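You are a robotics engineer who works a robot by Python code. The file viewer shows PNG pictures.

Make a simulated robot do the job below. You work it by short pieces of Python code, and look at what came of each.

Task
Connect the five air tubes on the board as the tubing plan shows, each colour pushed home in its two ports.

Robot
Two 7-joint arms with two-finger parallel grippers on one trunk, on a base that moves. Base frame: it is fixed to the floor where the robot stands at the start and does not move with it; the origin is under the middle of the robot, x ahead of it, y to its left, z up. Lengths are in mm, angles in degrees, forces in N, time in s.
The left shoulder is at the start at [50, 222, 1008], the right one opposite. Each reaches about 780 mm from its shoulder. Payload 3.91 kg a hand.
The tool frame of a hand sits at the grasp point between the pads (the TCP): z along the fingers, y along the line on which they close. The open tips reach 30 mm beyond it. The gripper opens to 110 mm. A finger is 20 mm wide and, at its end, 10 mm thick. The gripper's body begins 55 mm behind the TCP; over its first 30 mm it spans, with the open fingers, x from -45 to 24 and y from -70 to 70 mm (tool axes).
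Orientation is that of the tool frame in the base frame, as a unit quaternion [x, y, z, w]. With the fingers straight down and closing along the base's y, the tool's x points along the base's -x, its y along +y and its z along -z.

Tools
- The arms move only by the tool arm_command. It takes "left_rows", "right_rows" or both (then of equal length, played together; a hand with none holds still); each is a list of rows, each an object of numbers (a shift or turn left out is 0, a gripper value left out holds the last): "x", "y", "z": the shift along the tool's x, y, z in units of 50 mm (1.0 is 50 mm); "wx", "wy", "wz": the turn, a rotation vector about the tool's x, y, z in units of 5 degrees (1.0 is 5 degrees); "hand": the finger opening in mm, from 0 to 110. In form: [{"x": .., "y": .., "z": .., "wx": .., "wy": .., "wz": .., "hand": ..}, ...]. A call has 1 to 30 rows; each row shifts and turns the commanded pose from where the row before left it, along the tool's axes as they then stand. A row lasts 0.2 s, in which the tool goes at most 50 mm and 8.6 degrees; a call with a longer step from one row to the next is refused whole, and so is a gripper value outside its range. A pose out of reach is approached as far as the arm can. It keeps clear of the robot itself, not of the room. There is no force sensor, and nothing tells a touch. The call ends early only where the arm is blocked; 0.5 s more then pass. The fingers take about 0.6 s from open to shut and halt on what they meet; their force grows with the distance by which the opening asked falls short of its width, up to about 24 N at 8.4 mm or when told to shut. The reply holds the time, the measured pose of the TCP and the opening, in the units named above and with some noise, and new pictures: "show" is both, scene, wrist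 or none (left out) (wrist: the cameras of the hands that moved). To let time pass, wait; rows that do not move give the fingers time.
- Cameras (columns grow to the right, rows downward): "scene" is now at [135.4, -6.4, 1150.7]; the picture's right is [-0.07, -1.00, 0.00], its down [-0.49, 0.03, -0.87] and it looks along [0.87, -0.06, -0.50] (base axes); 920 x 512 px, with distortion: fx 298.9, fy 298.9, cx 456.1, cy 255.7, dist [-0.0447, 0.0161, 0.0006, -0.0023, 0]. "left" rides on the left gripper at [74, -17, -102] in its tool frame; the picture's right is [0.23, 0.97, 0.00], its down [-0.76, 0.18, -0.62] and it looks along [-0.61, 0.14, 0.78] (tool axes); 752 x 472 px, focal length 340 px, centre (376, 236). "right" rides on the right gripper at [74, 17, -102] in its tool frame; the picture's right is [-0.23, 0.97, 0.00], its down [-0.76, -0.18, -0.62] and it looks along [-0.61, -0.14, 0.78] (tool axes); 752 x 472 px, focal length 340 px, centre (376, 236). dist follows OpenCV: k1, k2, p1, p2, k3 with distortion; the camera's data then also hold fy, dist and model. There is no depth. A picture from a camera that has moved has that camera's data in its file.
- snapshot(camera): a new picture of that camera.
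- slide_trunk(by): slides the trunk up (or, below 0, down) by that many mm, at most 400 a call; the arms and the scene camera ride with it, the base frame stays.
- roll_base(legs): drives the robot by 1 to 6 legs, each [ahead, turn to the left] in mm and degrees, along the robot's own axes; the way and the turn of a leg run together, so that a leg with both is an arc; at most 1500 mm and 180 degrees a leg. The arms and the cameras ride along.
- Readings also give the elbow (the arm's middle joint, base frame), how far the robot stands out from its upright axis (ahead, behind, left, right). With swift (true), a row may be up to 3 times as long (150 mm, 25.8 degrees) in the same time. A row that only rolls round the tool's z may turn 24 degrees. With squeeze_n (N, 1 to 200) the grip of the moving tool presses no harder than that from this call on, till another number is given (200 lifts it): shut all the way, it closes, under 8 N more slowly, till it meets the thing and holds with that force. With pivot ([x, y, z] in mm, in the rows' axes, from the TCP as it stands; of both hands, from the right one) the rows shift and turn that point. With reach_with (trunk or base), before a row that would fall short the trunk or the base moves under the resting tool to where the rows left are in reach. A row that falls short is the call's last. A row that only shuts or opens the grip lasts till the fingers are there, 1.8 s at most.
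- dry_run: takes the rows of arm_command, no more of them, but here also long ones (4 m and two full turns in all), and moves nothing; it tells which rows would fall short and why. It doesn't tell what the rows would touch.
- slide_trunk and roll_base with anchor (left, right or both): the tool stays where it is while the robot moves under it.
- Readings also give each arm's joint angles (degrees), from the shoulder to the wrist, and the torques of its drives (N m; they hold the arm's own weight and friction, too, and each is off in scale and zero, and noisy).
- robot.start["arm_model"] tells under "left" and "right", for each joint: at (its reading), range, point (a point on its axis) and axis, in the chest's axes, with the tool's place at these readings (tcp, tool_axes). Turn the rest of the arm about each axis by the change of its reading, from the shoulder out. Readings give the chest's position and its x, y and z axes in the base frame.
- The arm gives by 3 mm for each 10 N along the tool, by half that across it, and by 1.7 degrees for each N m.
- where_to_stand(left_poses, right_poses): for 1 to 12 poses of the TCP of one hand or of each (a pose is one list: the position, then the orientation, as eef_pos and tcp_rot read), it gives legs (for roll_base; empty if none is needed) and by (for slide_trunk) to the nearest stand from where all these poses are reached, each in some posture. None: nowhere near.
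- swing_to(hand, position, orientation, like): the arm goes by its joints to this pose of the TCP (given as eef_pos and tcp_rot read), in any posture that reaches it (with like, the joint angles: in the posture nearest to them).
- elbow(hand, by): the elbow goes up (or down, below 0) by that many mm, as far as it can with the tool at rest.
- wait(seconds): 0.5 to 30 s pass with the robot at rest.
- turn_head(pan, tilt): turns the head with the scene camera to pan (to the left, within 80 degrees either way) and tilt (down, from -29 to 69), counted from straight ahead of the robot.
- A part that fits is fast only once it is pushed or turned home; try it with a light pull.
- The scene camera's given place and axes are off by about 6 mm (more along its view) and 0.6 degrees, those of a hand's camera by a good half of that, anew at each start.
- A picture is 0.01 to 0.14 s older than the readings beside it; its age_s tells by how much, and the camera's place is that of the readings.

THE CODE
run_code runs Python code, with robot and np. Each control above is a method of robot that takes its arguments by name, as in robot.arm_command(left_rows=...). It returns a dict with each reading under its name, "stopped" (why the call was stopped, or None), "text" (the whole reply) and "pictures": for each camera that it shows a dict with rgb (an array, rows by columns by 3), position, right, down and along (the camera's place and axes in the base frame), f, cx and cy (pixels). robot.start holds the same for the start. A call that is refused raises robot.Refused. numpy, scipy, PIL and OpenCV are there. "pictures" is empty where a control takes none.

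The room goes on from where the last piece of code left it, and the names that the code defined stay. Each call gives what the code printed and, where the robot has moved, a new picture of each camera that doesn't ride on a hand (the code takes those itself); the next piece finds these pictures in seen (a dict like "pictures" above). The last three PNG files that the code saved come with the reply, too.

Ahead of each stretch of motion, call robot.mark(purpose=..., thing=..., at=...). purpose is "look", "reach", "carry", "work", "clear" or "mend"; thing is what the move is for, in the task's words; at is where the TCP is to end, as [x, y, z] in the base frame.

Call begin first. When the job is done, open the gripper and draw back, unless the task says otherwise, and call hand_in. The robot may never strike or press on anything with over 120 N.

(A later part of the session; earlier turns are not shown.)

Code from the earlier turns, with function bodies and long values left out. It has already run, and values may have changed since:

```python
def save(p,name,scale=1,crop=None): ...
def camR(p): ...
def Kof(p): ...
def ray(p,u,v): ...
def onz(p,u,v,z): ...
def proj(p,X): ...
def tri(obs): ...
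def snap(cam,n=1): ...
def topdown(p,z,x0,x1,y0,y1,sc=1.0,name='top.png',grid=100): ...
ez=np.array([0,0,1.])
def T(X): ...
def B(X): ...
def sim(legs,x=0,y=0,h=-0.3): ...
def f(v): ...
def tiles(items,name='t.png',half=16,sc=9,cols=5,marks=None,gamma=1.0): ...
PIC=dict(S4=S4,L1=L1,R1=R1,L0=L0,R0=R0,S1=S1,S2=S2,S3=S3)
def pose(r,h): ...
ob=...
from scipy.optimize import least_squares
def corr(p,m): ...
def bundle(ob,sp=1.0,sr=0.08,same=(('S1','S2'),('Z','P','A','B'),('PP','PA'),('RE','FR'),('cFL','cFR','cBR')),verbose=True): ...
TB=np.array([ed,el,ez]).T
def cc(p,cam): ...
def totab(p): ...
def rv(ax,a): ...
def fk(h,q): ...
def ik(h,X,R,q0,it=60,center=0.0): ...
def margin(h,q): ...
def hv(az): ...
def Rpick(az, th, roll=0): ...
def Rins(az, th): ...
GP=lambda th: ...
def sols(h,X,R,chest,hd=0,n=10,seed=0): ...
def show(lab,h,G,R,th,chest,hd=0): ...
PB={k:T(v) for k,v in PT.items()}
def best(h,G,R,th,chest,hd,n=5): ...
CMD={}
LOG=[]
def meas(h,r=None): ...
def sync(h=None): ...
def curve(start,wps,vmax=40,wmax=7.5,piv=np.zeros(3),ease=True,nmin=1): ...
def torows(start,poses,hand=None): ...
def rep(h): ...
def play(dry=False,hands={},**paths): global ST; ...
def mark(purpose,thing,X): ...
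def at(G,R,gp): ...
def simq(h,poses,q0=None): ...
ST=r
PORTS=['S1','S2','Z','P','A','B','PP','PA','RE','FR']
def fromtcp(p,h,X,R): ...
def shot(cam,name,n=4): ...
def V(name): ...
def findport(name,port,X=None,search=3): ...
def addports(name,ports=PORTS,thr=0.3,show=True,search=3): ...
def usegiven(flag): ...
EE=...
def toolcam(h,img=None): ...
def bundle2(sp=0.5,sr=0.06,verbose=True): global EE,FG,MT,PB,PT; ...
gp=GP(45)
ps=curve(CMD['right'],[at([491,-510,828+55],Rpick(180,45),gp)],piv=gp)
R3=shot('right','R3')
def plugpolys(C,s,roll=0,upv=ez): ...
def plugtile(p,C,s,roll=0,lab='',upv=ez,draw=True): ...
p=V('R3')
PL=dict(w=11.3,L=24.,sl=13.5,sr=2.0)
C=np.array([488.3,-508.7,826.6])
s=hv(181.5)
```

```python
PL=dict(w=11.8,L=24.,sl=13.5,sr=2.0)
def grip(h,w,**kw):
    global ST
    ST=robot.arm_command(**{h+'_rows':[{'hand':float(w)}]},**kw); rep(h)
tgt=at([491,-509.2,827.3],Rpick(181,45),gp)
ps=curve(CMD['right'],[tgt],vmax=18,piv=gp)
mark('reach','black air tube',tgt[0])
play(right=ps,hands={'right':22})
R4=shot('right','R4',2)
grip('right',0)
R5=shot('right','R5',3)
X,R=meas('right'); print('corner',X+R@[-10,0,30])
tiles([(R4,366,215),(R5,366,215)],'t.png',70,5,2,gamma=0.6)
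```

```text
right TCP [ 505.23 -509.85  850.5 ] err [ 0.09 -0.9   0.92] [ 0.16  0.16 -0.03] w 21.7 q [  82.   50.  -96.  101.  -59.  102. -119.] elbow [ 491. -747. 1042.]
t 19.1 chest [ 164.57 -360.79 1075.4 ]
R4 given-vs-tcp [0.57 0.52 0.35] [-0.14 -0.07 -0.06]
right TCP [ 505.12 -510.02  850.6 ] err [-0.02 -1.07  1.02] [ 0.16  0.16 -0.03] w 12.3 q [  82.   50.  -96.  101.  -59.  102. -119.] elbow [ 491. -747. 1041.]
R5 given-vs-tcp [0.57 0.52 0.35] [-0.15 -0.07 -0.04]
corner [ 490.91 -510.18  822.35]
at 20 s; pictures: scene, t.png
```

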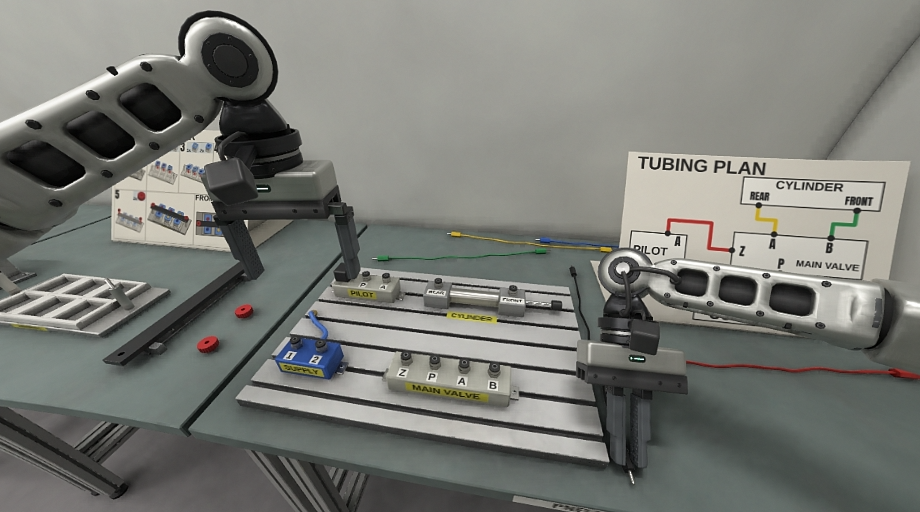

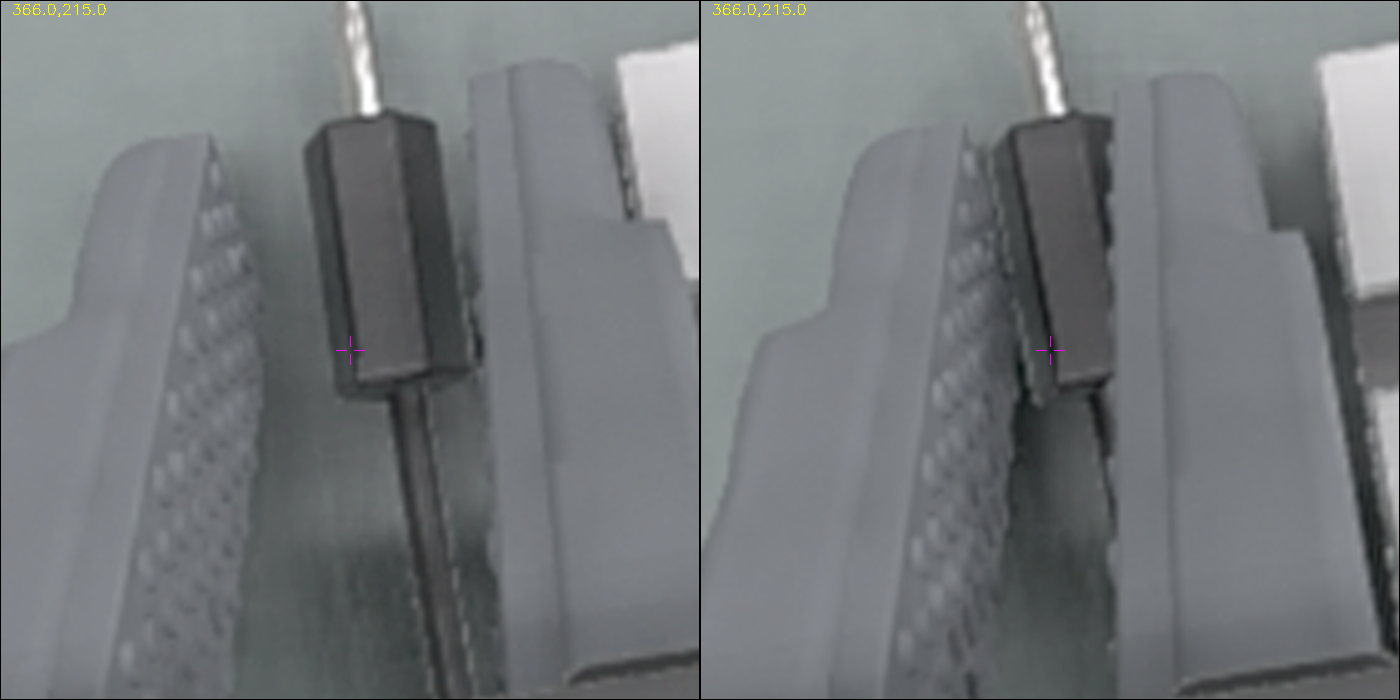

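```python
ps=curve(CMD['right'],[at([500,-506,890],Rpick(181,42),gp),at([590,-470,1060],Rins(10,45),gp)],piv=gp,vmax=35)
print(simq('right',ps)[::2])
pl=curve(CMD['left'],[at([610,30,1030],Rpick(-90,35),gp)],piv=gp,vmax=35)
print(simq('left',pl)[::2])
play(dry=True,right=ps,left=pl);
```

```text
[[  86   50  -99  102  -56  101 -119   14    0    0  492 -747 1057]
 [  98   50 -102  104  -50  102 -116   13    0    0  491 -748 1100]
 [ 111   50 -103  108  -50  101 -114   14    0    0  478 -753 1146]
 [ 121   51 -102  113  -55   98 -113   17    0    0  461 -759 1175]
 [ 127   53 -100  118  -61   95 -110   20    0    0  445 -766 1191]
 [ 131   54  -98  124  -70   92 -107   20    0    0  434 -774 1197]
 [ 132   56  -96  132  -82   89 -103   12    0    0  427 -781 1195]
 [ 130   57  -95  138  -96   86  -99    6    0    0  427 -785 1188]]
[[ 102   43  -79   98  104 -107   61    8    0    0  367   90 1129]
 [ 112   45  -93   92  113 -101   64   14    0    0  349   95 1157]
 [ 114   46  -98   85  119 -100   68   15    0    0  341   99 1164]
 [ 114   47 -100   78  123 -101   73   14    0    0  337  102 1161]
 [ 113   48 -100   71  127 -102   80   13    0    0  335  106 1155]
 [ 111   49  -98   64  129 -103   87   12    0    0  334  109 1147]
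 [ 108   50  -95   58  130 -104   94   11    0    0  333  112 1139]]
DRY 16 every row is in reach
at 20 s; pictures: scene
```

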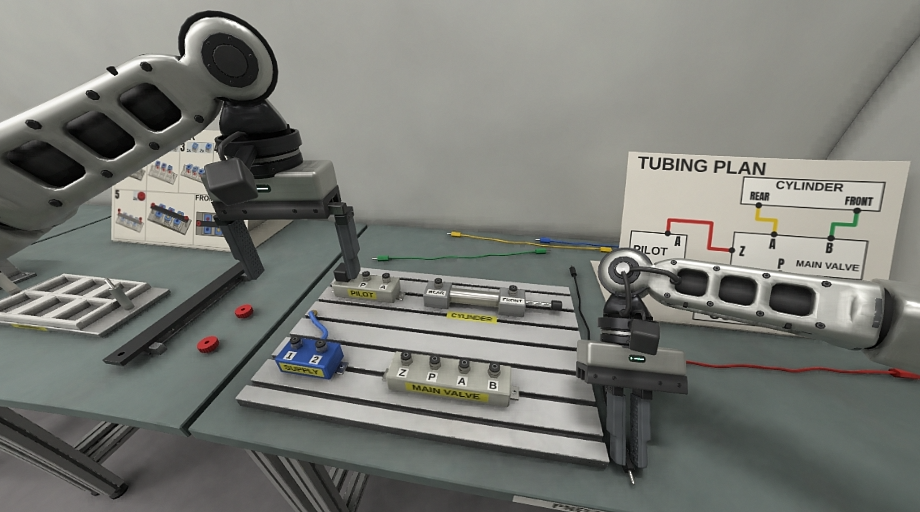

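```python
ps=curve(CMD['right'],[at([500,-506,890],Rpick(181,42),gp),at([585,-480,1050],Rins(12,62),gp)],piv=gp,vmax=35)
pl=curve(CMD['left'],[at([620,15,1010],Rpick(-90,35),gp)],piv=gp,vmax=35)
mark('carry','black air tube',ps[-1][0])
play(right=ps,left=pl,hands={'left':40})
R6=shot('right','R6');L3=shot('left','L3');S6=shot('scene','S6')
save(R6,'r.png',1.5);save(L3,'l.png',1.5)
```

```text
right TCP [ 566.88 -483.24 1072.5 ] err [-1.32  0.33  2.46] [0.2  0.04 0.18] w 12.3 q [ 114.   56.  -78.  129.  -86.   97. -110.] elbow [ 454. -780. 1154.]
left TCP [ 619.65   24.88 1034.8 ] err [-0.35 -0.17  0.4 ] [-0.1  -0.14 -0.19] w 39.3 q [  97.   49.  -79.   59.  122. -104.   99.] elbow [ 345.  110. 1109.]
t 23.0 chest [ 165.08 -359.81 1077.6 ]
R6 given-vs-tcp [-0.42 -1.62 -0.05] [ 0.12 -0.07 -0.02]
L3 given-vs-tcp [ 0.57 -1.27  1.56] [ 0.01 -0.13 -0.02]
at 23 s; pictures: scene, r.png, l.png
```

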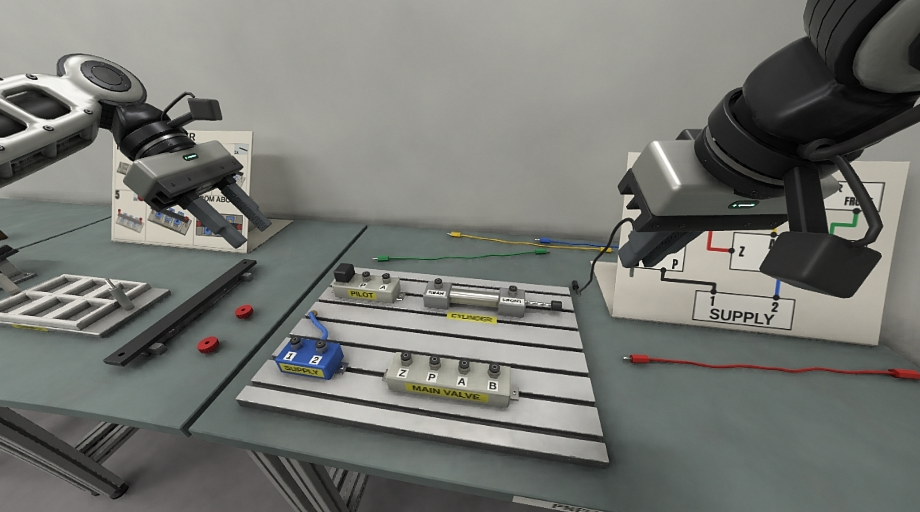

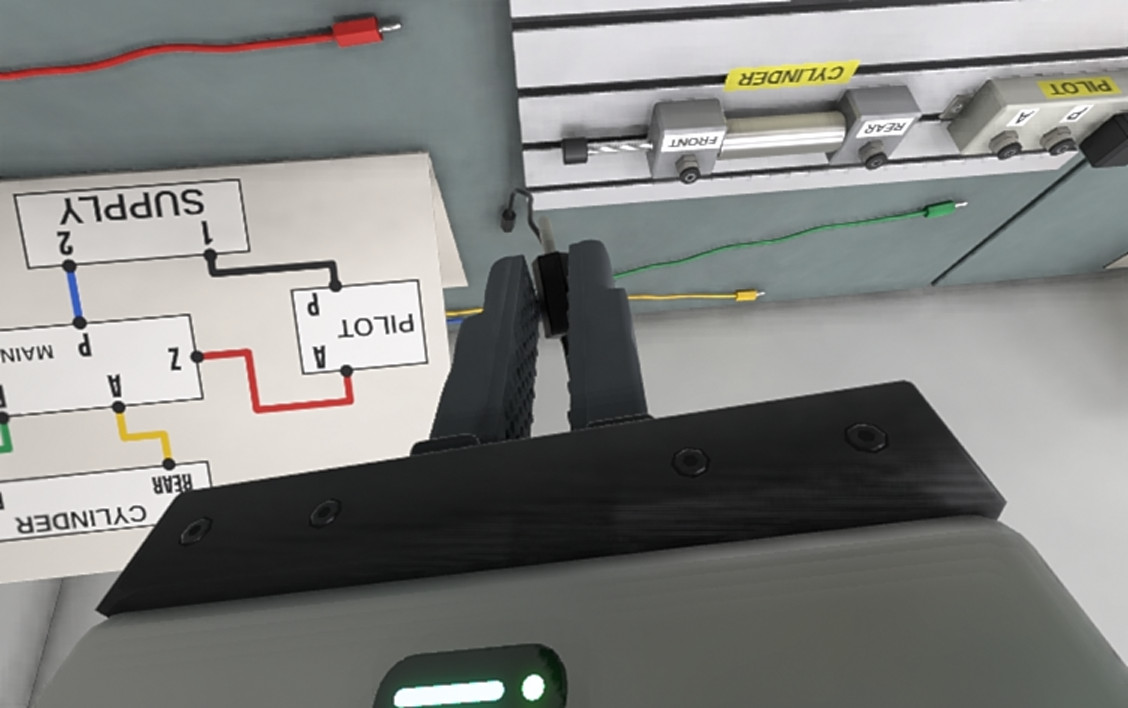

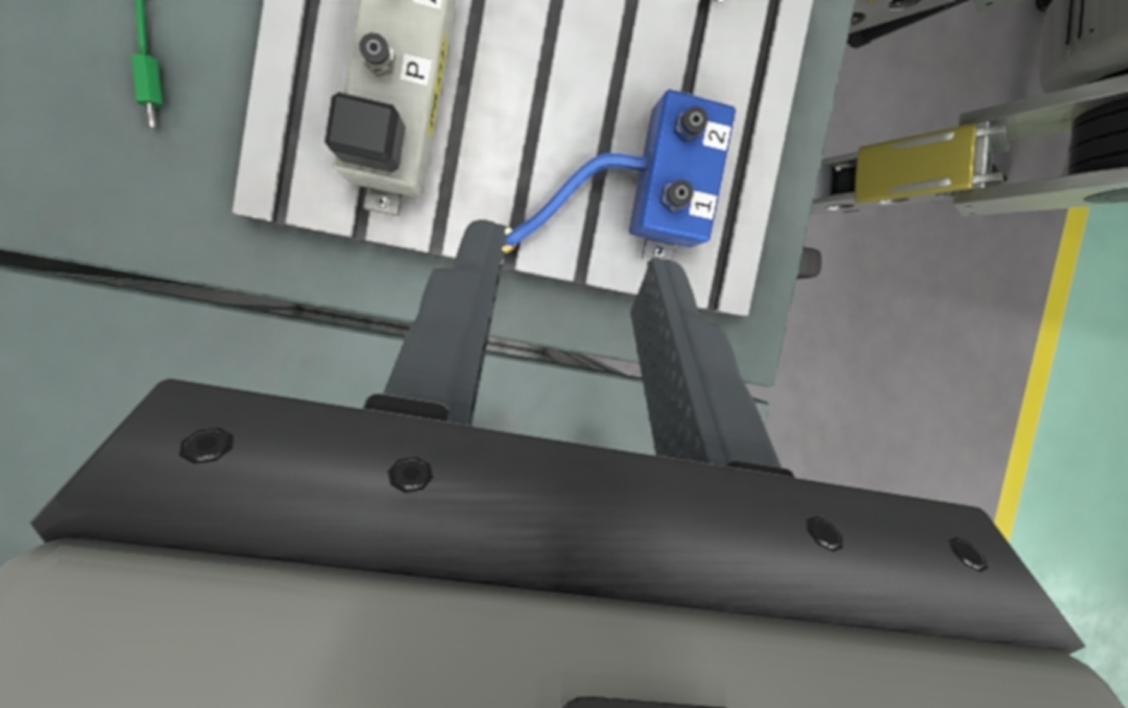

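```python
it=addports('R6')+addports('L3')
ps=curve(CMD['right'],[at([600,-490,1120],Rins(18,52),gp),at([615,-480,1175],Rins(25,45),gp)],piv=gp,vmax=22)
print(simq('right',ps)[::2])
mark('carry','black air tube',ps[-1][0])
play(right=ps)
R7=shot('right','R7');S7=shot('scene','S7')
save(R7,'r.png',1.5)
```

```text
R6 PP [0.5, 2.81] 0.68 | R6 PA [-0.26, 0.79] 0.52 | R6 RE [-0.27, 1.3] 0.52 | R6 FR [1.32, 0.74] 0.23 | 
L3 S1 [0.06, -0.56] 0.03 | L3 S2 [0.09, -0.75] 0.03 | L3 PP [1.12, -0.14] 0.01 | 
[[ 117   58  -81  129  -86   95 -111   15    0    0  446 -781 1161]
 [ 124   60  -83  128  -84   92 -117   16    0    0  428 -791 1173]
 [ 128   61  -82  124  -84   90 -124   20    0    0  418 -796 1179]
 [ 129   60  -81  120  -83   88 -131   24    0    0  417 -795 1184]]
right TCP [ 594.41 -490.7  1190.5 ] err [-0.39 -1.28  1.36] [ 0.09 -0.04  0.23] w 12.3 q [ 121.   59.  -69.  119.  -86.   92. -132.] elbow [ 435. -791. 1164.]
t 25.0 chest [ 166.03 -360.18 1074.1 ]
R7 given-vs-tcp [-0.45  0.27  0.71] [-0.12 -0.12 -0.  ]
at 26 s; pictures: scene, r.png
```

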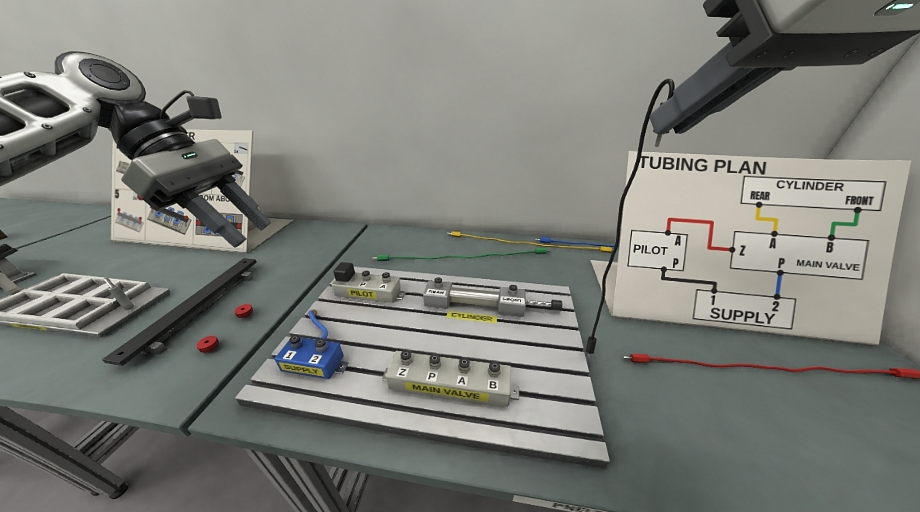

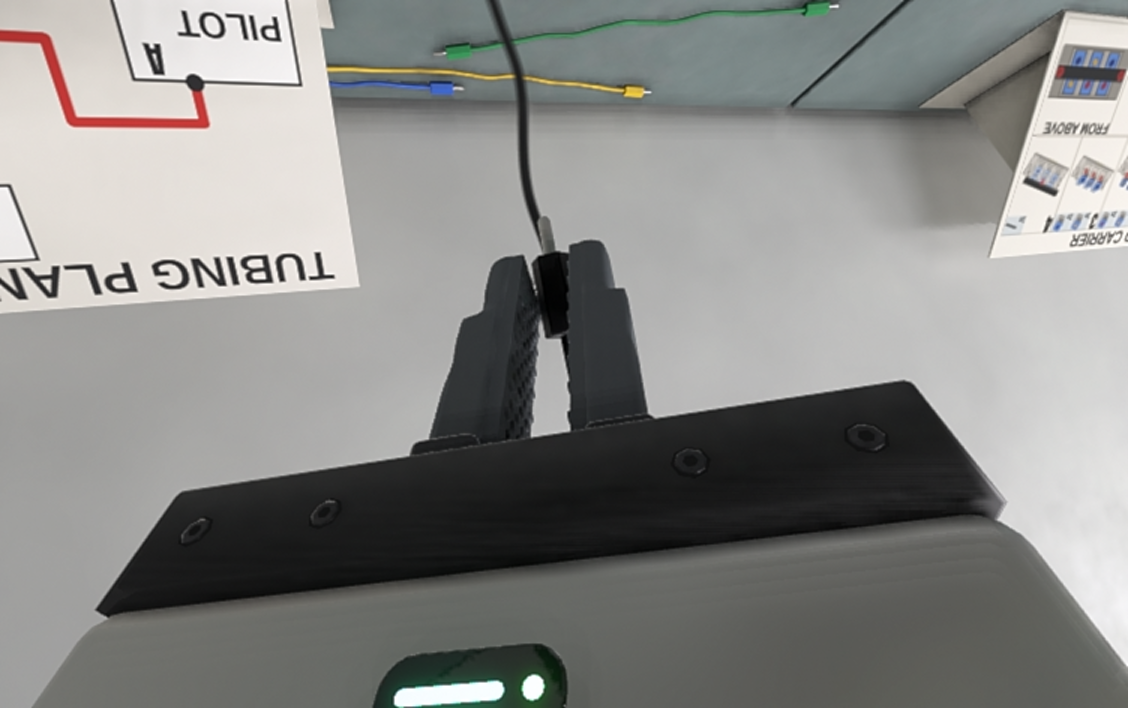

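```python
def inhand(names,h,Ct,st,roll=0,fn='t.png',half=42,sc=9,gamma=0.55,cols=None):
    it=[]
    for k in names:
        X,R=POSE[k][h]; p=V(k); u=R@np.cross(st,[0,1,0]) ; 
        it.append(plugtile(p,X+R@Ct,R@st,roll,k,upv=u))
    tiles(it,fn,half,sc,cols or len(it),gamma=gamma)
POSE={}
for k in ['R7','S7']: POSE[k]={h:meas(h) for h in CMD}
for k in ['R6','S6','L3']: POSE[k]={h:meas(h,LOG[-2]) for h in CMD}
st=np.array([1,0,1.])/np.sqrt(2); ut=np.array([1,0,-1.])/np.sqrt(2)
Ct=gp+2.6*st-1.6*ut
inhand(['R7','S7'],'right',Ct,st)
tiles([(R5,366,195),(R6,366,195),(R7,366,195)],'t2.png',60,4,3,gamma=0.5)
```

```text
at 26 s; pictures: t.png, t2.png
```

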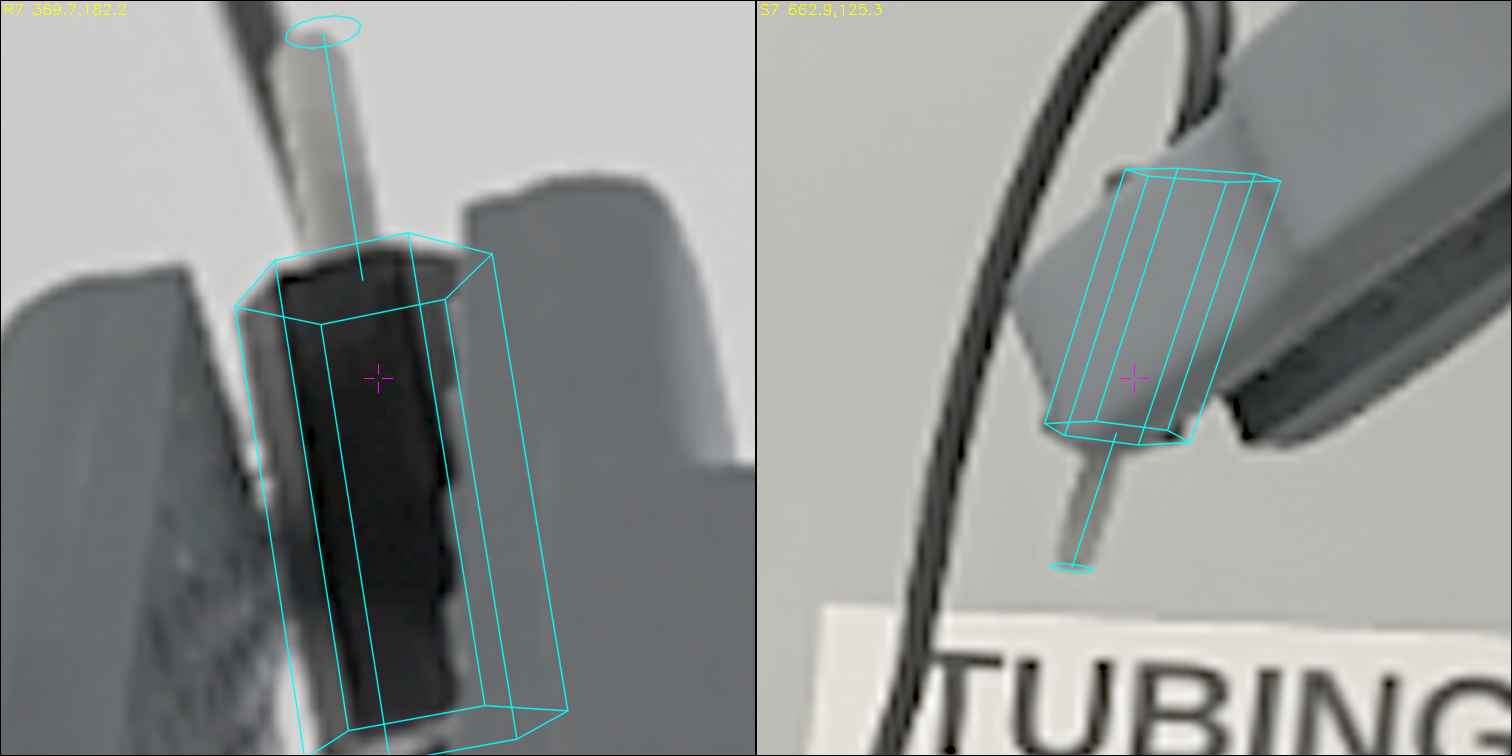

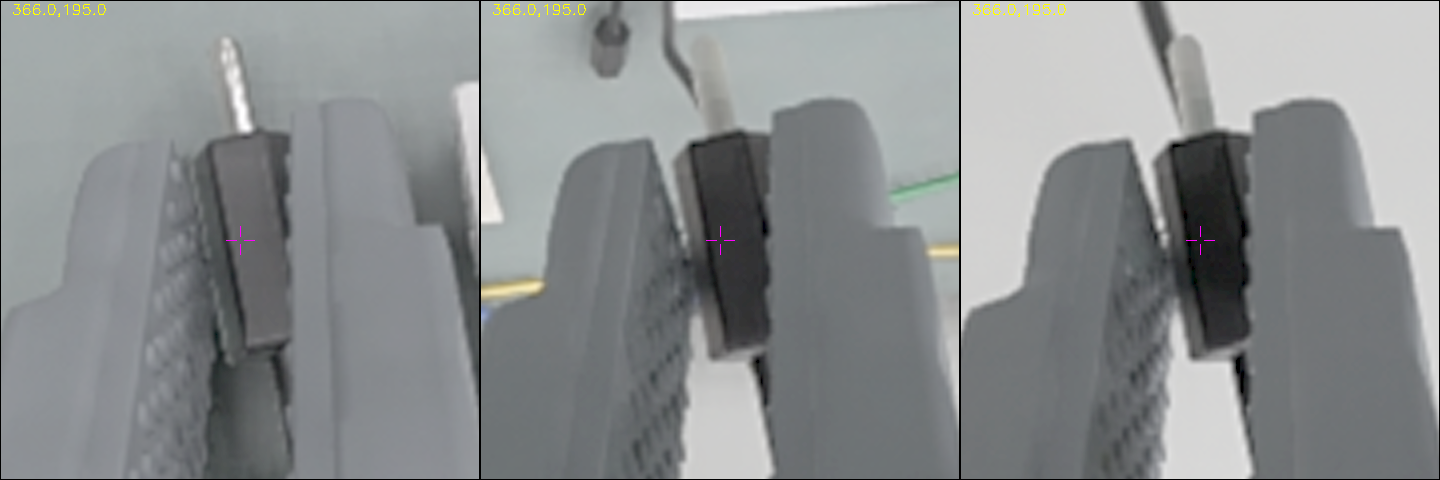

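```python
tipT=Ct+25.5*st+np.array([0,-0.4,0])
def attip(X,R,tip): return (np.array(X,float)-R@tip,R)
ps=curve(CMD['right'],[at([603,-440,1135],Rins(30,45),gp),at([598,-330,1055],Rins(38,45),gp),at([645,-185,990],Rins(45,45),gp),attip(PB['PP']+[0,0,35],Rins(45,45),tipT)],piv=gp,vmax=30)
print(simq('right',ps)[::3])
mark('carry','black air tube to pilot port P',ps[-1][0])
play(right=ps)
def look(*pairs,n=3):
    for cam,name in pairs:
        shot(cam,name,n); POSE[name]={h:meas(h) for h in CMD}
look(('right','R8'),('left','L4'),('scene','S8'))
it=addports('R8')+addports('L4')
save(PIC['R8'],'r.png',1.5);save(PIC['L4'],'l.png',1.5); tiles(it,'t.png',20,6,6)
```

```text
[[ 122   59  -71  120  -86   90 -131   24    0    0  434 -788 1169]
 [ 119   54  -78  128  -91   80 -124   16    0    0  454 -769 1169]
 [ 114   43  -85  128 -102   73 -116   16    0    0  493 -719 1172]
 [ 110   29  -91  119 -111   67 -114   25    0    0  525 -651 1167]
 [ 106   16  -96  102 -114   60 -118   39    0    0  540 -583 1154]
 [ 102    2  -99   79 -112   52 -126   25    0    0  540 -514 1132]]
right TCP [ 702.97 -112.62  960.5 ] err [-0.92  0.11  1.59] [0.05 0.   0.55] w 12.3 q [  92.   -2.  -90.   68. -117.   55. -136.] elbow [ 541. -487. 1089.]
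t 30.1 chest [ 164.83 -361.31 1077.1 ]
R8 given-vs-tcp [ 1.66 -0.09  0.23] [ 0.05 -0.18  0.01]
L4 given-vs-tcp [ 1.42 -0.42  1.05] [ 0.   -0.12 -0.03]
R8 PP [2.27, 2.48] 0.13 | R8 PA [2.57, 2.05] 0.09 | 
L4 S1 [1.18, 0.07] 0.04 | L4 S2 [1.18, -0.0] 0.05 | L4 PP [1.67, 0.52] 0.04 |
at 30 s; pictures: scene, r.png, l.png, t.png
```

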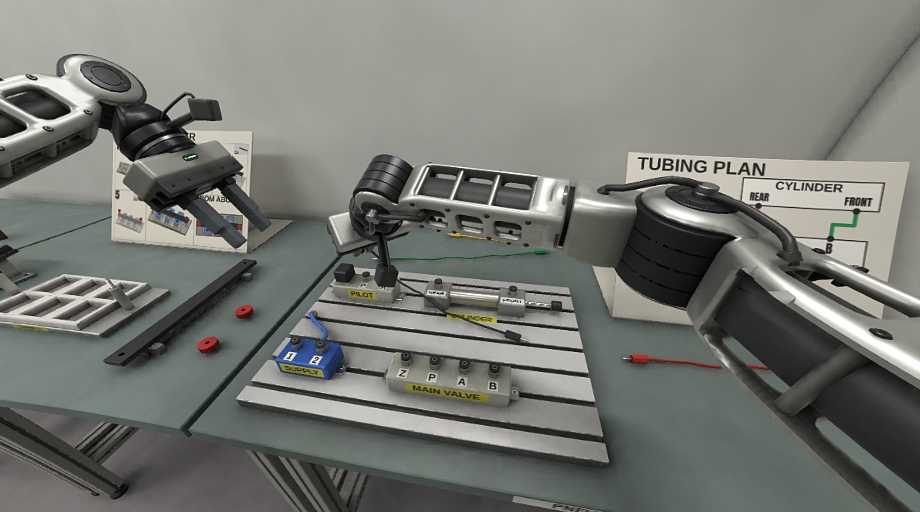

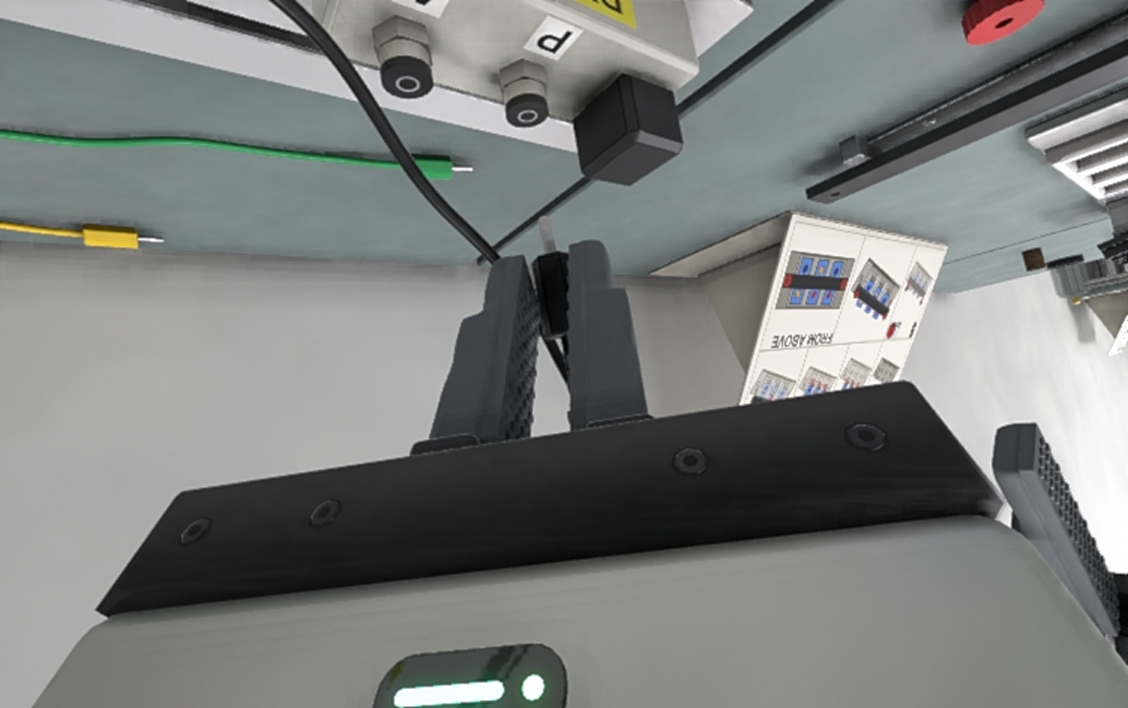

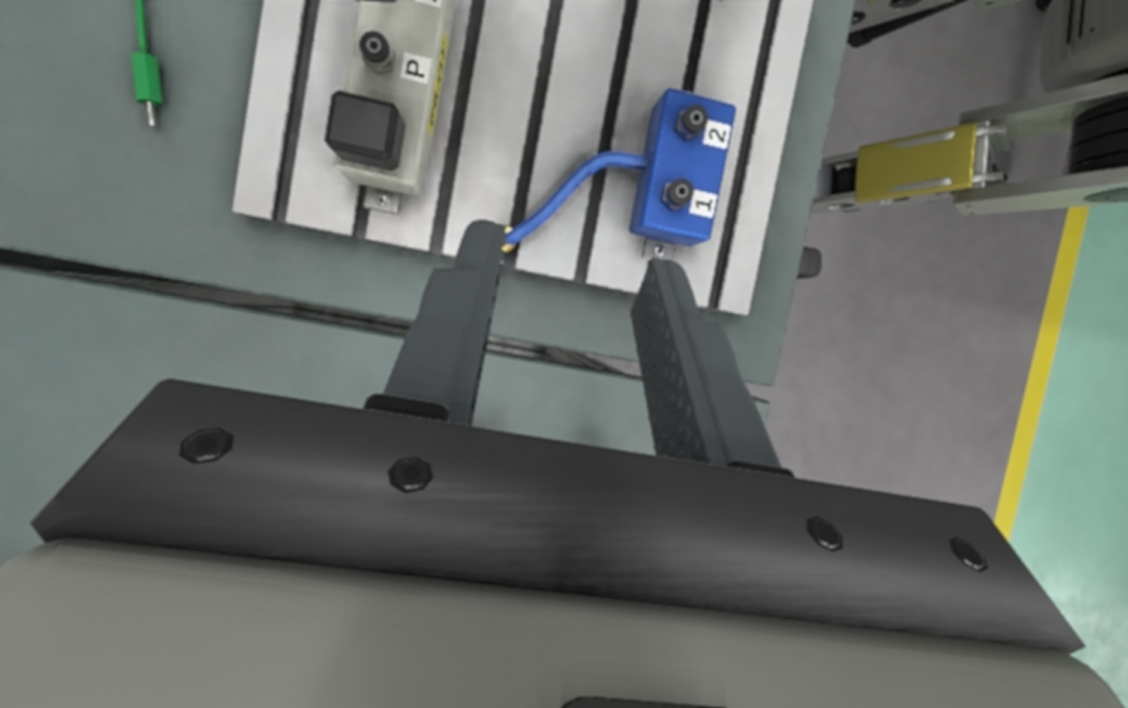

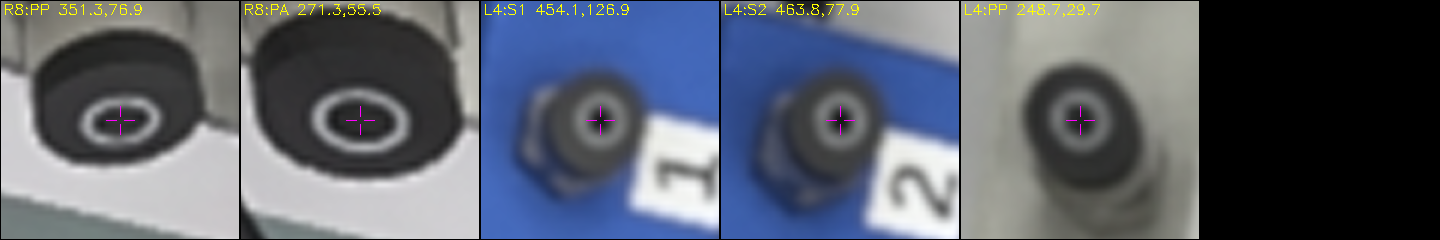

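```python
bundle2(sp=0.8,sr=0.08)
for k in ['R2','R6','R8','L2','L3','L4']:
    p=PIC[k]; print(k,'fit shift',T(camR(p)@EE[k][:3]),'given-tcp',T(p['given']['position']-p['position']), EE[k][3:])
def locate(name,pts=None,srot=0.1):
    """shift (table frame) to add to the read TCP position so the ports fit"""
    p=V(name); pts=pts or {n:(PB[n],uv) for n,uv in ob[name].items() if n in PORTS}
    Xs=np.array([v[0] for v in pts.values()]); U=np.array([v[1] for v in pts.values()])
    def res(x):
        q=dict(p); q['position']=p['position']+x[:3]; R=rv(np.array([1,0,0.]),np.radians(x[3]))@rv(np.array([0,1,0.]),np.radians(x[4]))@rv(ez,np.radians(x[5]))@camR(p); q['right'],q['down'],q['along']=R.T
        return np.r_[(np.atleast_2d(proj(q,Xs))-U).ravel()/0.25,x[:3]/1.2,x[3:]/srot]
    s=least_squares(res,np.zeros(6)); cov=np.linalg.inv(s.jac.T@s.jac)
    print(name,'shift',s.x[:3],'rot',s.x[3:],'sd',np.sqrt(np.diag(cov))[:3],'res',(s.fun[:-6]*0.25).round(2)); return s.x
x=locate('R8')
X,R=meas('right'); print('tip read',X+R@tipT-PB['PP'],'tip cmd',CMD['right'][0]+CMD['right'][1]@tipT-PB['PP'],'tip vis',X+x[:3]+R@tipT-PB['PP'])
```

```text
cost 43.2 F [-0.27  0.57 -0.1 ]
[[ 2.29 -0.79  1.98  0.28  0.06  0.34]
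 [-2.4   0.17  3.98 -0.25  0.08 -0.1 ]
 [ 2.97 -0.11 -4.05 -0.06  0.14 -0.26]]
{'S4': 0.3, 'L1': 0.3, 'R1': 0.1, 'L0': 0.2, 'R0': 0.2, 'S1': 0.5, 'S2': 0.1, 'S3': 0.1, 'S5': 0.2, 'L2': 0.2, 'R2': 0.2, 'R6': 0.0, 'L3': 0.1, 'R8': 0.1, 'L4': 0.1, 'left': 0.6, 'right': 0.6}
{'S3': [-0.1, -0.1, -0.1], 'S5': [0.1, 0.0, 0.4], 'L2': [-0.4, 0.4, -0.8], 'R2': [0.1, 0.4, 0.1], 'R6': [-0.2, -0.2, -0.0], 'L3': [-0.2, 0.1, 0.3], 'R8': [-0.5, -0.4, -0.4], 'L4': [0.6, -0.0, -0.2]}
{'S1': [552.2, -60.5, 882.4], 'S2': [552.2, -100.5, 882.4], 'Z': [552.3, -227.4, 882.4], 'P': [552.6, -267.2, 882.4], 'A': [552.5, -307.2, 882.4], 'B': [552.5, -347.3, 882.4], 'PP': [721.6, -95.5, 882.4], 'PA': [721.8, -135.2, 882.4], 'RE': [722.6, -234.9, 882.4], 'FR': [721.9, -369.8, 882.4], 'cFR': [477.6, -485.5, 837.1], 'ktip': [463.0, -508.1, 827.3], 'rtip': [640.9, -549.3, 827.9]}
R2 fit shift [0.4  0.05 0.21] given-tcp [ 0.14 -0.23  0.1 ] [-0.04 -0.    0.01]
R6 fit shift [-0.09 -0.16 -0.18] given-tcp [ 0.68 -1.51  0.23] [ 0.01 -0.01 -0.01]
R8 fit shift [-0.08 -0.56 -0.4 ] given-tcp [-0.64 -0.78 -1.34] [ 0.01 -0.02  0.  ]
L2 fit shift [ 0.05 -0.45  0.87] given-tcp [-0.98 -1.75  0.07] [-0.03 -0.03 -0.01]
L3 fit shift [ 0.1   0.12 -0.33] given-tcp [ 1.27 -1.37 -0.94] [-0.01 -0.02  0.01]
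L4 fit shift [-0.53 -0.15  0.3 ] given-tcp [ 0.42 -1.77 -0.04] [0.01 0.02 0.02]
R8 shift [-0.12 -0.6  -0.4 ] rot [ 0.01  0.01 -0.02] sd [0.52 0.35 0.46] res [-0.01  0.08  0.   -0.07]
tip read [-1.65 -0.31 35.88] tip cmd [-0.56 -0.62 34.28] tip vis [-1.77 -0.91 35.48]
at 30 s; pictures: none, as the robot has not moved
```

```python
def shift(h,dX,vmax=12,nmin=1,**kw):
    X,R=CMD[h]; ps=curve(CMD[h],[(X+np.array(dX,float),R)],vmax=vmax,nmin=nmin); return play(**{h:ps},**kw)
mark('carry','black air tube to pilot port P',CMD['right'][0]+[1.8,0.9,-31.5])
shift('right',[1.6,0.8,-31.5])
look(('right','R9'),('left','L5'))
it=addports('R9',['PP','PA'])+addports('L5',['S1','S2','PP'])
x=locate('R9'); xl=locate('L5')
X,R=meas('right'); print('tip read',X+R@tipT-PB['PP'],'tip vis',X+x[:3]+R@tipT-PB['PP'])
def circ(C,r): an=np.linspace(0,2*np.pi,25); return C+r*np.c_[np.cos(an),np.sin(an),0*an]
def aimtile(name,h,port,tip,xs=np.zeros(3),own=True):
    p=V(name); X,R=POSE[name][h]; t=X+R@tip; P=PB[port]-xs
    below=np.r_[t[:2],P[2]]
    return (p,*proj(p,P+[0,0,4]),name,[proj(p,circ(P,3.0)),proj(p,circ(P,8.0)),proj(p,[t+[0,0,13],t]),proj(p,below)])
tiles([aimtile('R9','right','PP',tipT,x[:3]),aimtile('L5','right','PP',tipT,xl[:3])],'t.png',36,10,2,gamma=0.7)
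```

```text
right TCP [ 704.78 -111.29  928.1 ] err [-0.71  0.64  0.69] [-0.06 -0.07  0.22] w 12.3 q [  89.   -3.  -92.   67. -120.   52. -135.] elbow [ 540. -486. 1076.]
t 31.5 chest [ 164.83 -361.31 1077.1 ]
R9 given-vs-tcp [ 0.68 -0.84 -0.17] [-0.02  0.21  0.1 ]
L5 given-vs-tcp [ 1.35 -0.48  1.01] [ 0.01 -0.11 -0.03]
R9 PP [-0.46, -0.19] 0.2 | R9 PA [-0.37, 0.08] 0.16 | 
L5 S1 [0.8, 0.22] 0.04 | L5 S2 [0.78, 0.28] 0.05 | L5 PP [-1.46, -5.88] 0.34 | 
R9 shift [-0.19 -0.31  0.3 ] rot [ 0.01 -0.   -0.  ] sd [0.52 0.33 0.36] res [ 0.03  0.05 -0.03 -0.04]
L5 shift [-0.57 -0.11  0.26] rot [-0.01  0.02 -0.  ] sd [0.56 0.58 0.97] res [ 0.02  0.01  0.   -0.01]
tip read [0.31 0.84 3.47] tip vis [0.12 0.53 3.77]
at 32 s; pictures: scene, t.png
```

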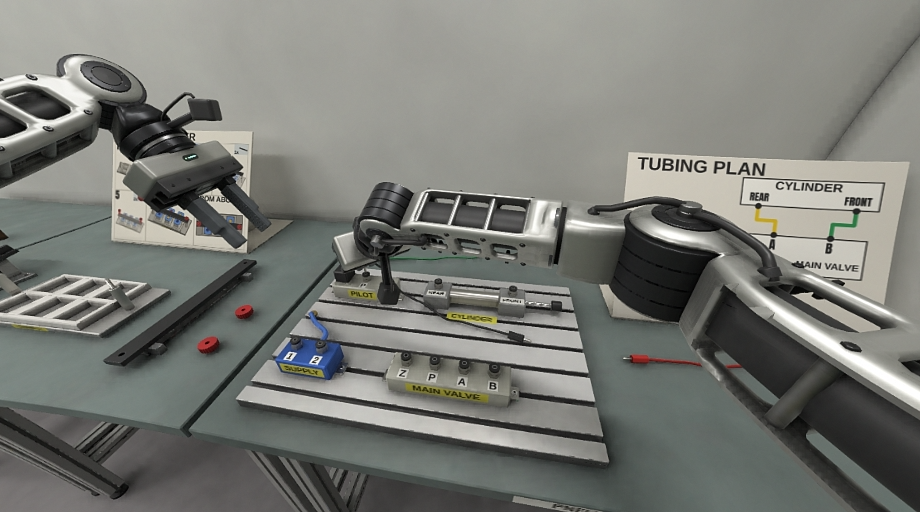

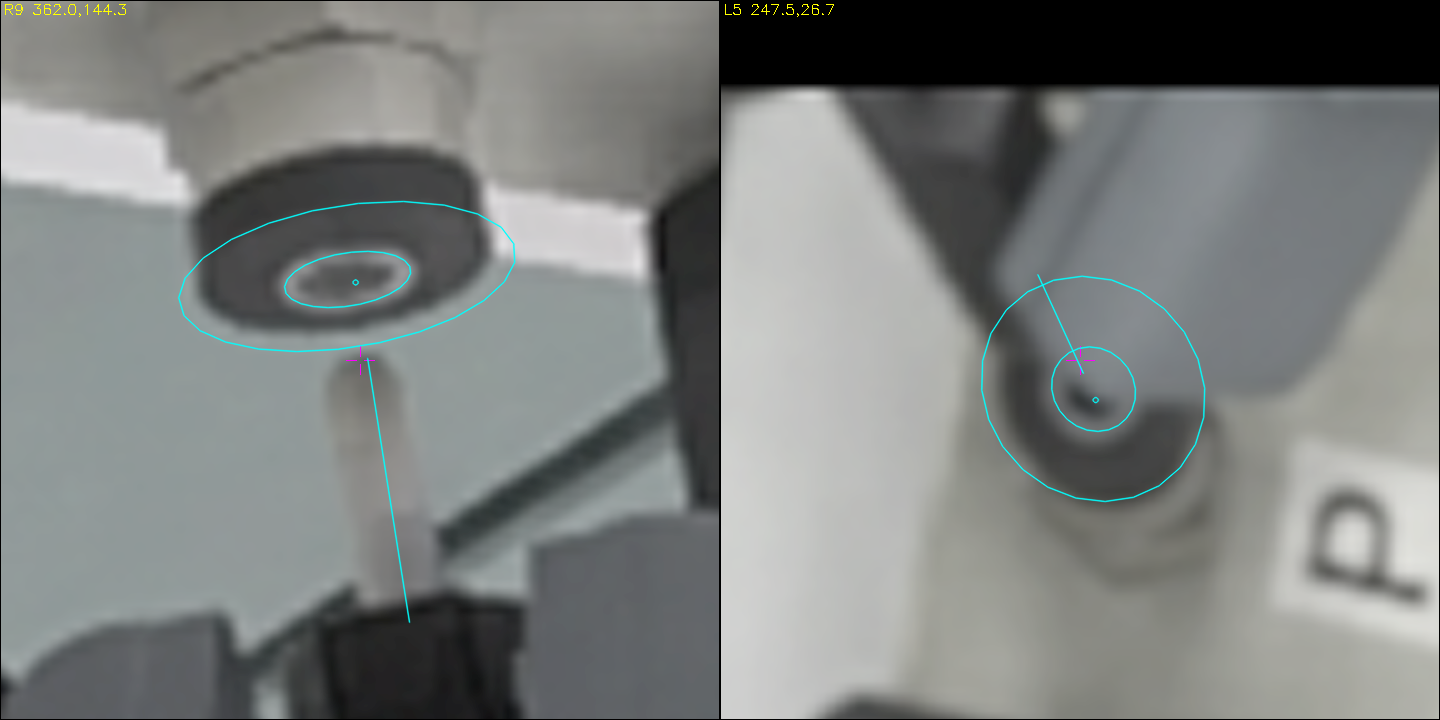

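```python
del ob['L5']['PP'] if False else None
```

```text
Traceback (most recent call last):
  File "code32", line 2
    del ob['L5']['PP'] if False else None
        ^^^^^^^^^^^^^^^^^^^^^^^^^^^^^^^^^
SyntaxError: cannot delete conditional expression
at 32 s; pictures: none, as the robot has not moved
```

```python
tq0=np.array(ST['right_joint torques'])
mark('work','black air tube into pilot port P',CMD['right'][0]+[0,0,-17.5])
shift('right',[0,-0.2,-17.5],vmax=3.5)
look(('right','R10'))
X,R=meas('right'); print('tip read',X+R@tipT-PB['PP'], 'dtq',np.array(ST['right_joint torques'])-tq0)
tiles([(PIC['R9'],366,175,'R9'),(PIC['R10'],366,175,'R10')],'t.png',60,6,2,gamma=0.6)
```

```text
right TCP [ 705.06 -112.89  914.  ] err [-0.44 -0.76  4.09] [ 0.4  -0.6   0.09] w 12.3 q [  88.   -3.  -93.   67. -122.   51. -133.] elbow [ 537. -489. 1067.]
t 33.3 chest [ 164.31 -361.57 1077.2 ]
R10 given-vs-tcp [-1.12 -0.13 -0.97] [ 0.11 -0.03 -0.12]
tip read [  1.01  -0.46 -10.33] dtq [-3.86 -0.61 -3.08 -0.59  0.44  0.89  0.09]
at 33 s; pictures: scene, t.png
```

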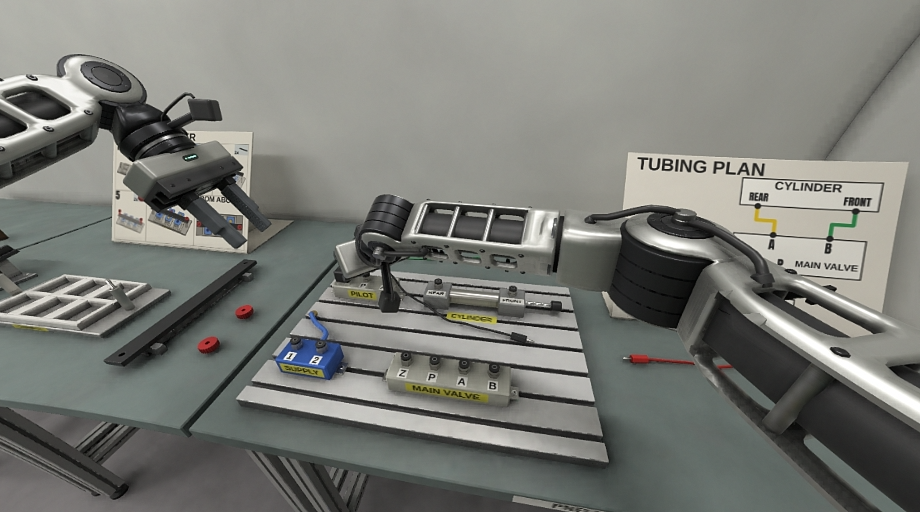

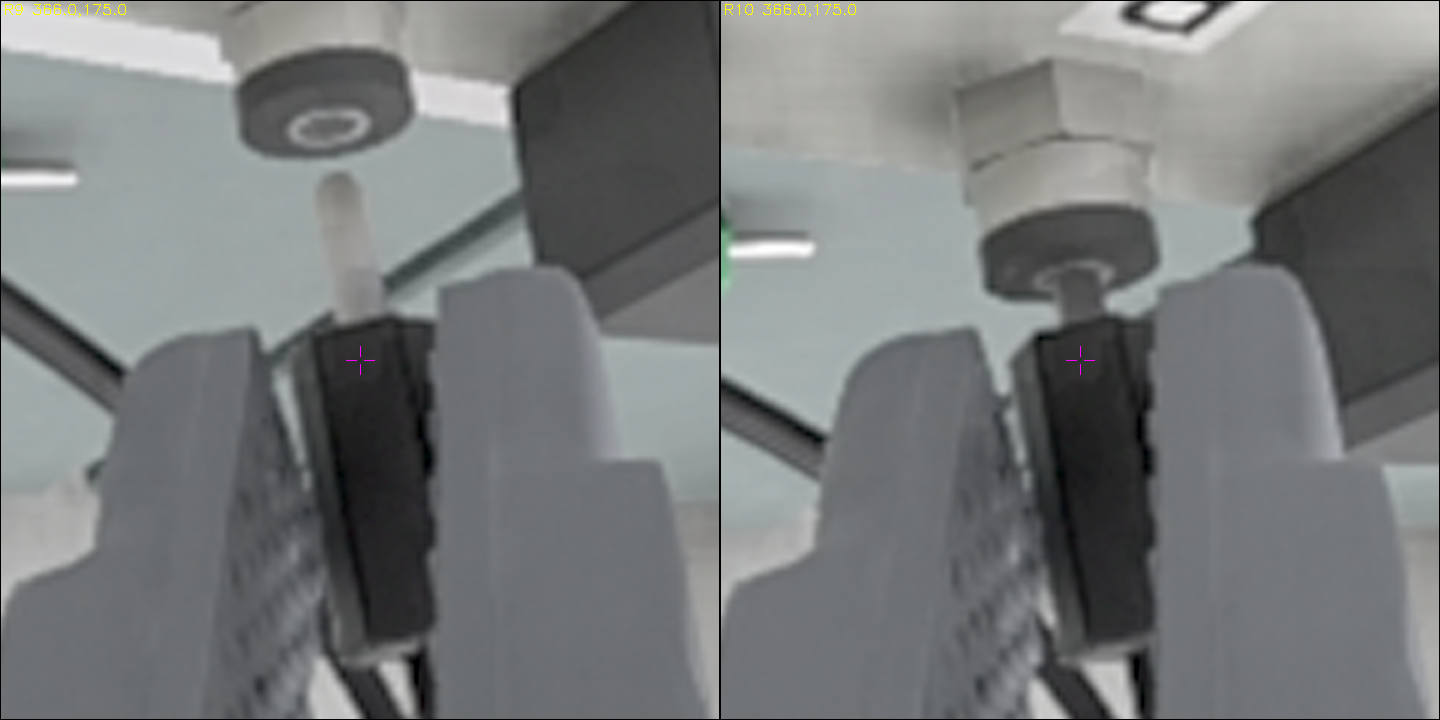

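```python
def force(h,tq0):
    ch=T(ST['chest position']); Rc=TB.T@np.array(ST['chest axes']).T
    x,R,P,A=fk(h,np.array(ST[h+'_joint angles'])); x=x+R@gp; J=np.cross(A,x-P)/1000
    d=np.array(ST[h+'_joint torques'])-tq0; w=1/np.array([.4,.4,.3,.3,.1,.1,.1])
    F=np.linalg.lstsq(J*w[:,None],d*w,rcond=None)[0]; return Rc@F
print('F',force('right',tq0))
mark('work','black air tube into pilot port P',CMD['right'][0]+[0,0,-6])
shift('right',[-0.4,0.0,-6],vmax=2.5)
look(('right','R11'))
X,R=meas('right'); print('tip read',X+R@tipT-PB['PP'], 'F',force('right',tq0))
tiles([(PIC['R10'],366,175,'R10'),(PIC['R11'],366,175,'R11')],'t.png',60,6,2,gamma=0.6)
```

```text
F [ 1.62  1.01 -8.28]
right TCP [ 704.15 -113.74  910.7 ] err [-0.94 -1.61  6.79] [ 0.47 -0.8  -0.05] w 12.3 q [  88.   -3.  -94.   67. -123.   50. -132.] elbow [ 540. -490. 1064.]
t 34.4 chest [ 165.33 -361.27 1076.9 ]
R11 given-vs-tcp [-1.2   1.64  1.2 ] [0.13 0.02 0.01]
tip read [  0.3   -1.3  -13.55] F [  0.84   2.72 -11.35]
at 34 s; pictures: scene, t.png
```

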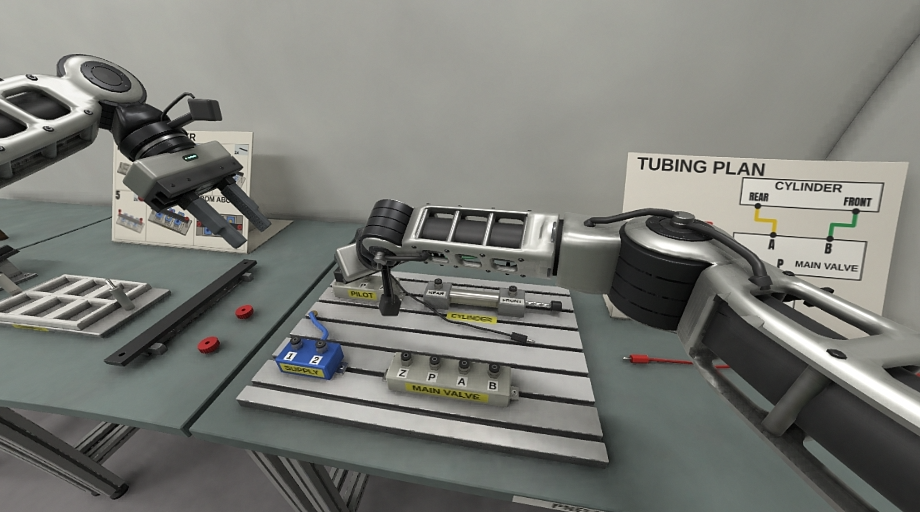

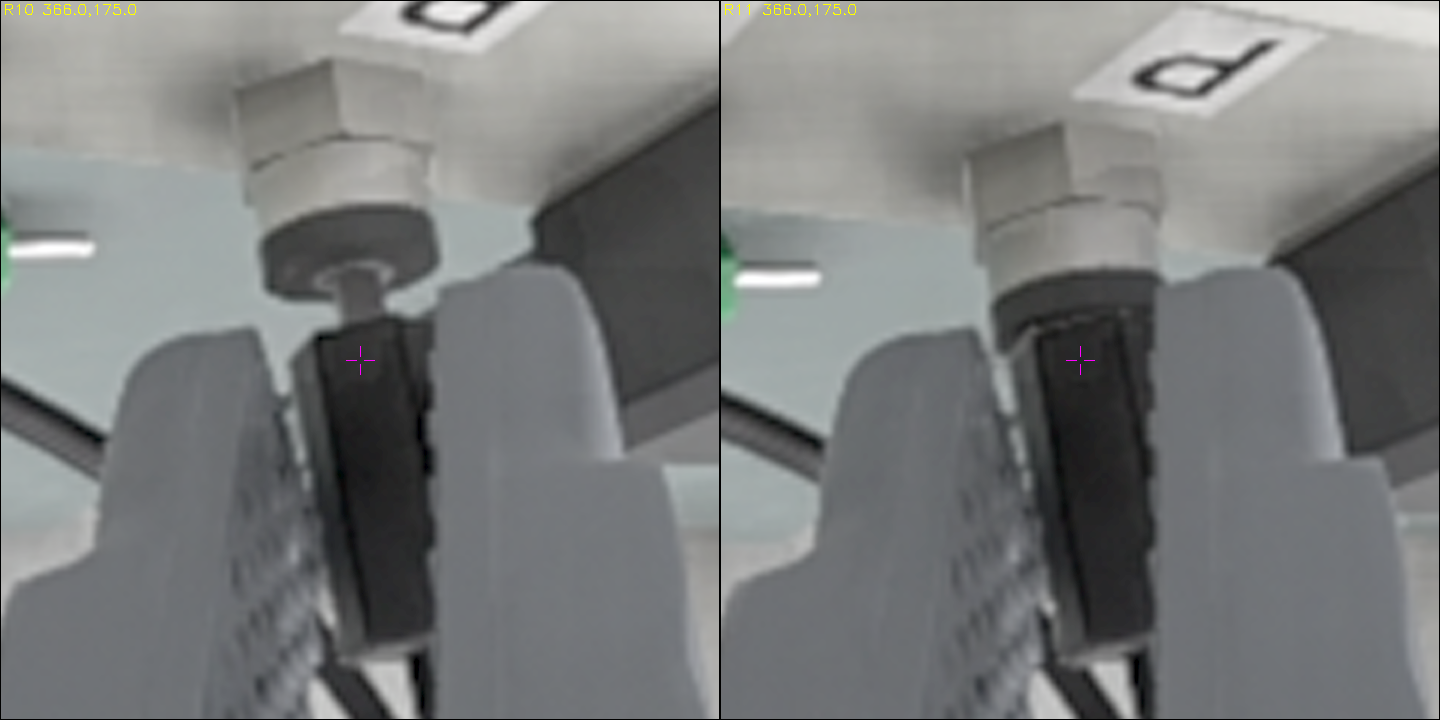

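```python
shift('right',[0,0,-3],vmax=2.5)
look(('right','R12'))
X,R=meas('right'); print('tip read',X+R@tipT-PB['PP'], 'F',force('right',tq0))
mark('work','black air tube, light pull at pilot port P',CMD['right'][0]+[0,0,13.5])
shift('right',[0,0,13.5],vmax=4)
look(('right','R13'))
X,R=meas('right'); print('tip read',X+R@tipT-PB['PP'], 'F',force('right',tq0))
tiles([(PIC[k],366,165,k) for k in ['R11','R12','R13']],'t.png',36,7,3,gamma=0.5)
```

```text
right TCP [ 704.18 -113.88  910.6 ] err [-0.91 -1.75  9.69] [ 0.53 -0.84  0.13] w 12.3 q [  88.   -3.  -94.   67. -123.   50. -132.] elbow [ 538. -489. 1063.]
t 35.1 chest [ 164.89 -361.59 1077.  ]
R12 given-vs-tcp [ 0.44  1.28 -0.  ] [-0.08 -0.12  0.14]
tip read [  0.31  -1.34 -13.62] F [  2.63   4.07 -14.98]
right TCP [ 704.93 -111.98  910.3 ] err [-0.16  0.15 -4.11] [-0.31  0.2   0.07] w 12.3 q [  88.   -3.  -93.   66. -121.   51. -134.] elbow [ 536. -485. 1067.]
t 36.3 chest [ 165.15 -360.81 1076.5 ]
R13 given-vs-tcp [-0.52  0.44 -0.52] [ 0.11 -0.03  0.02]
tip read [  0.3   -0.08 -14.48] F [-0.53 -1.73  7.17]
at 36 s; pictures: scene, t.png
```

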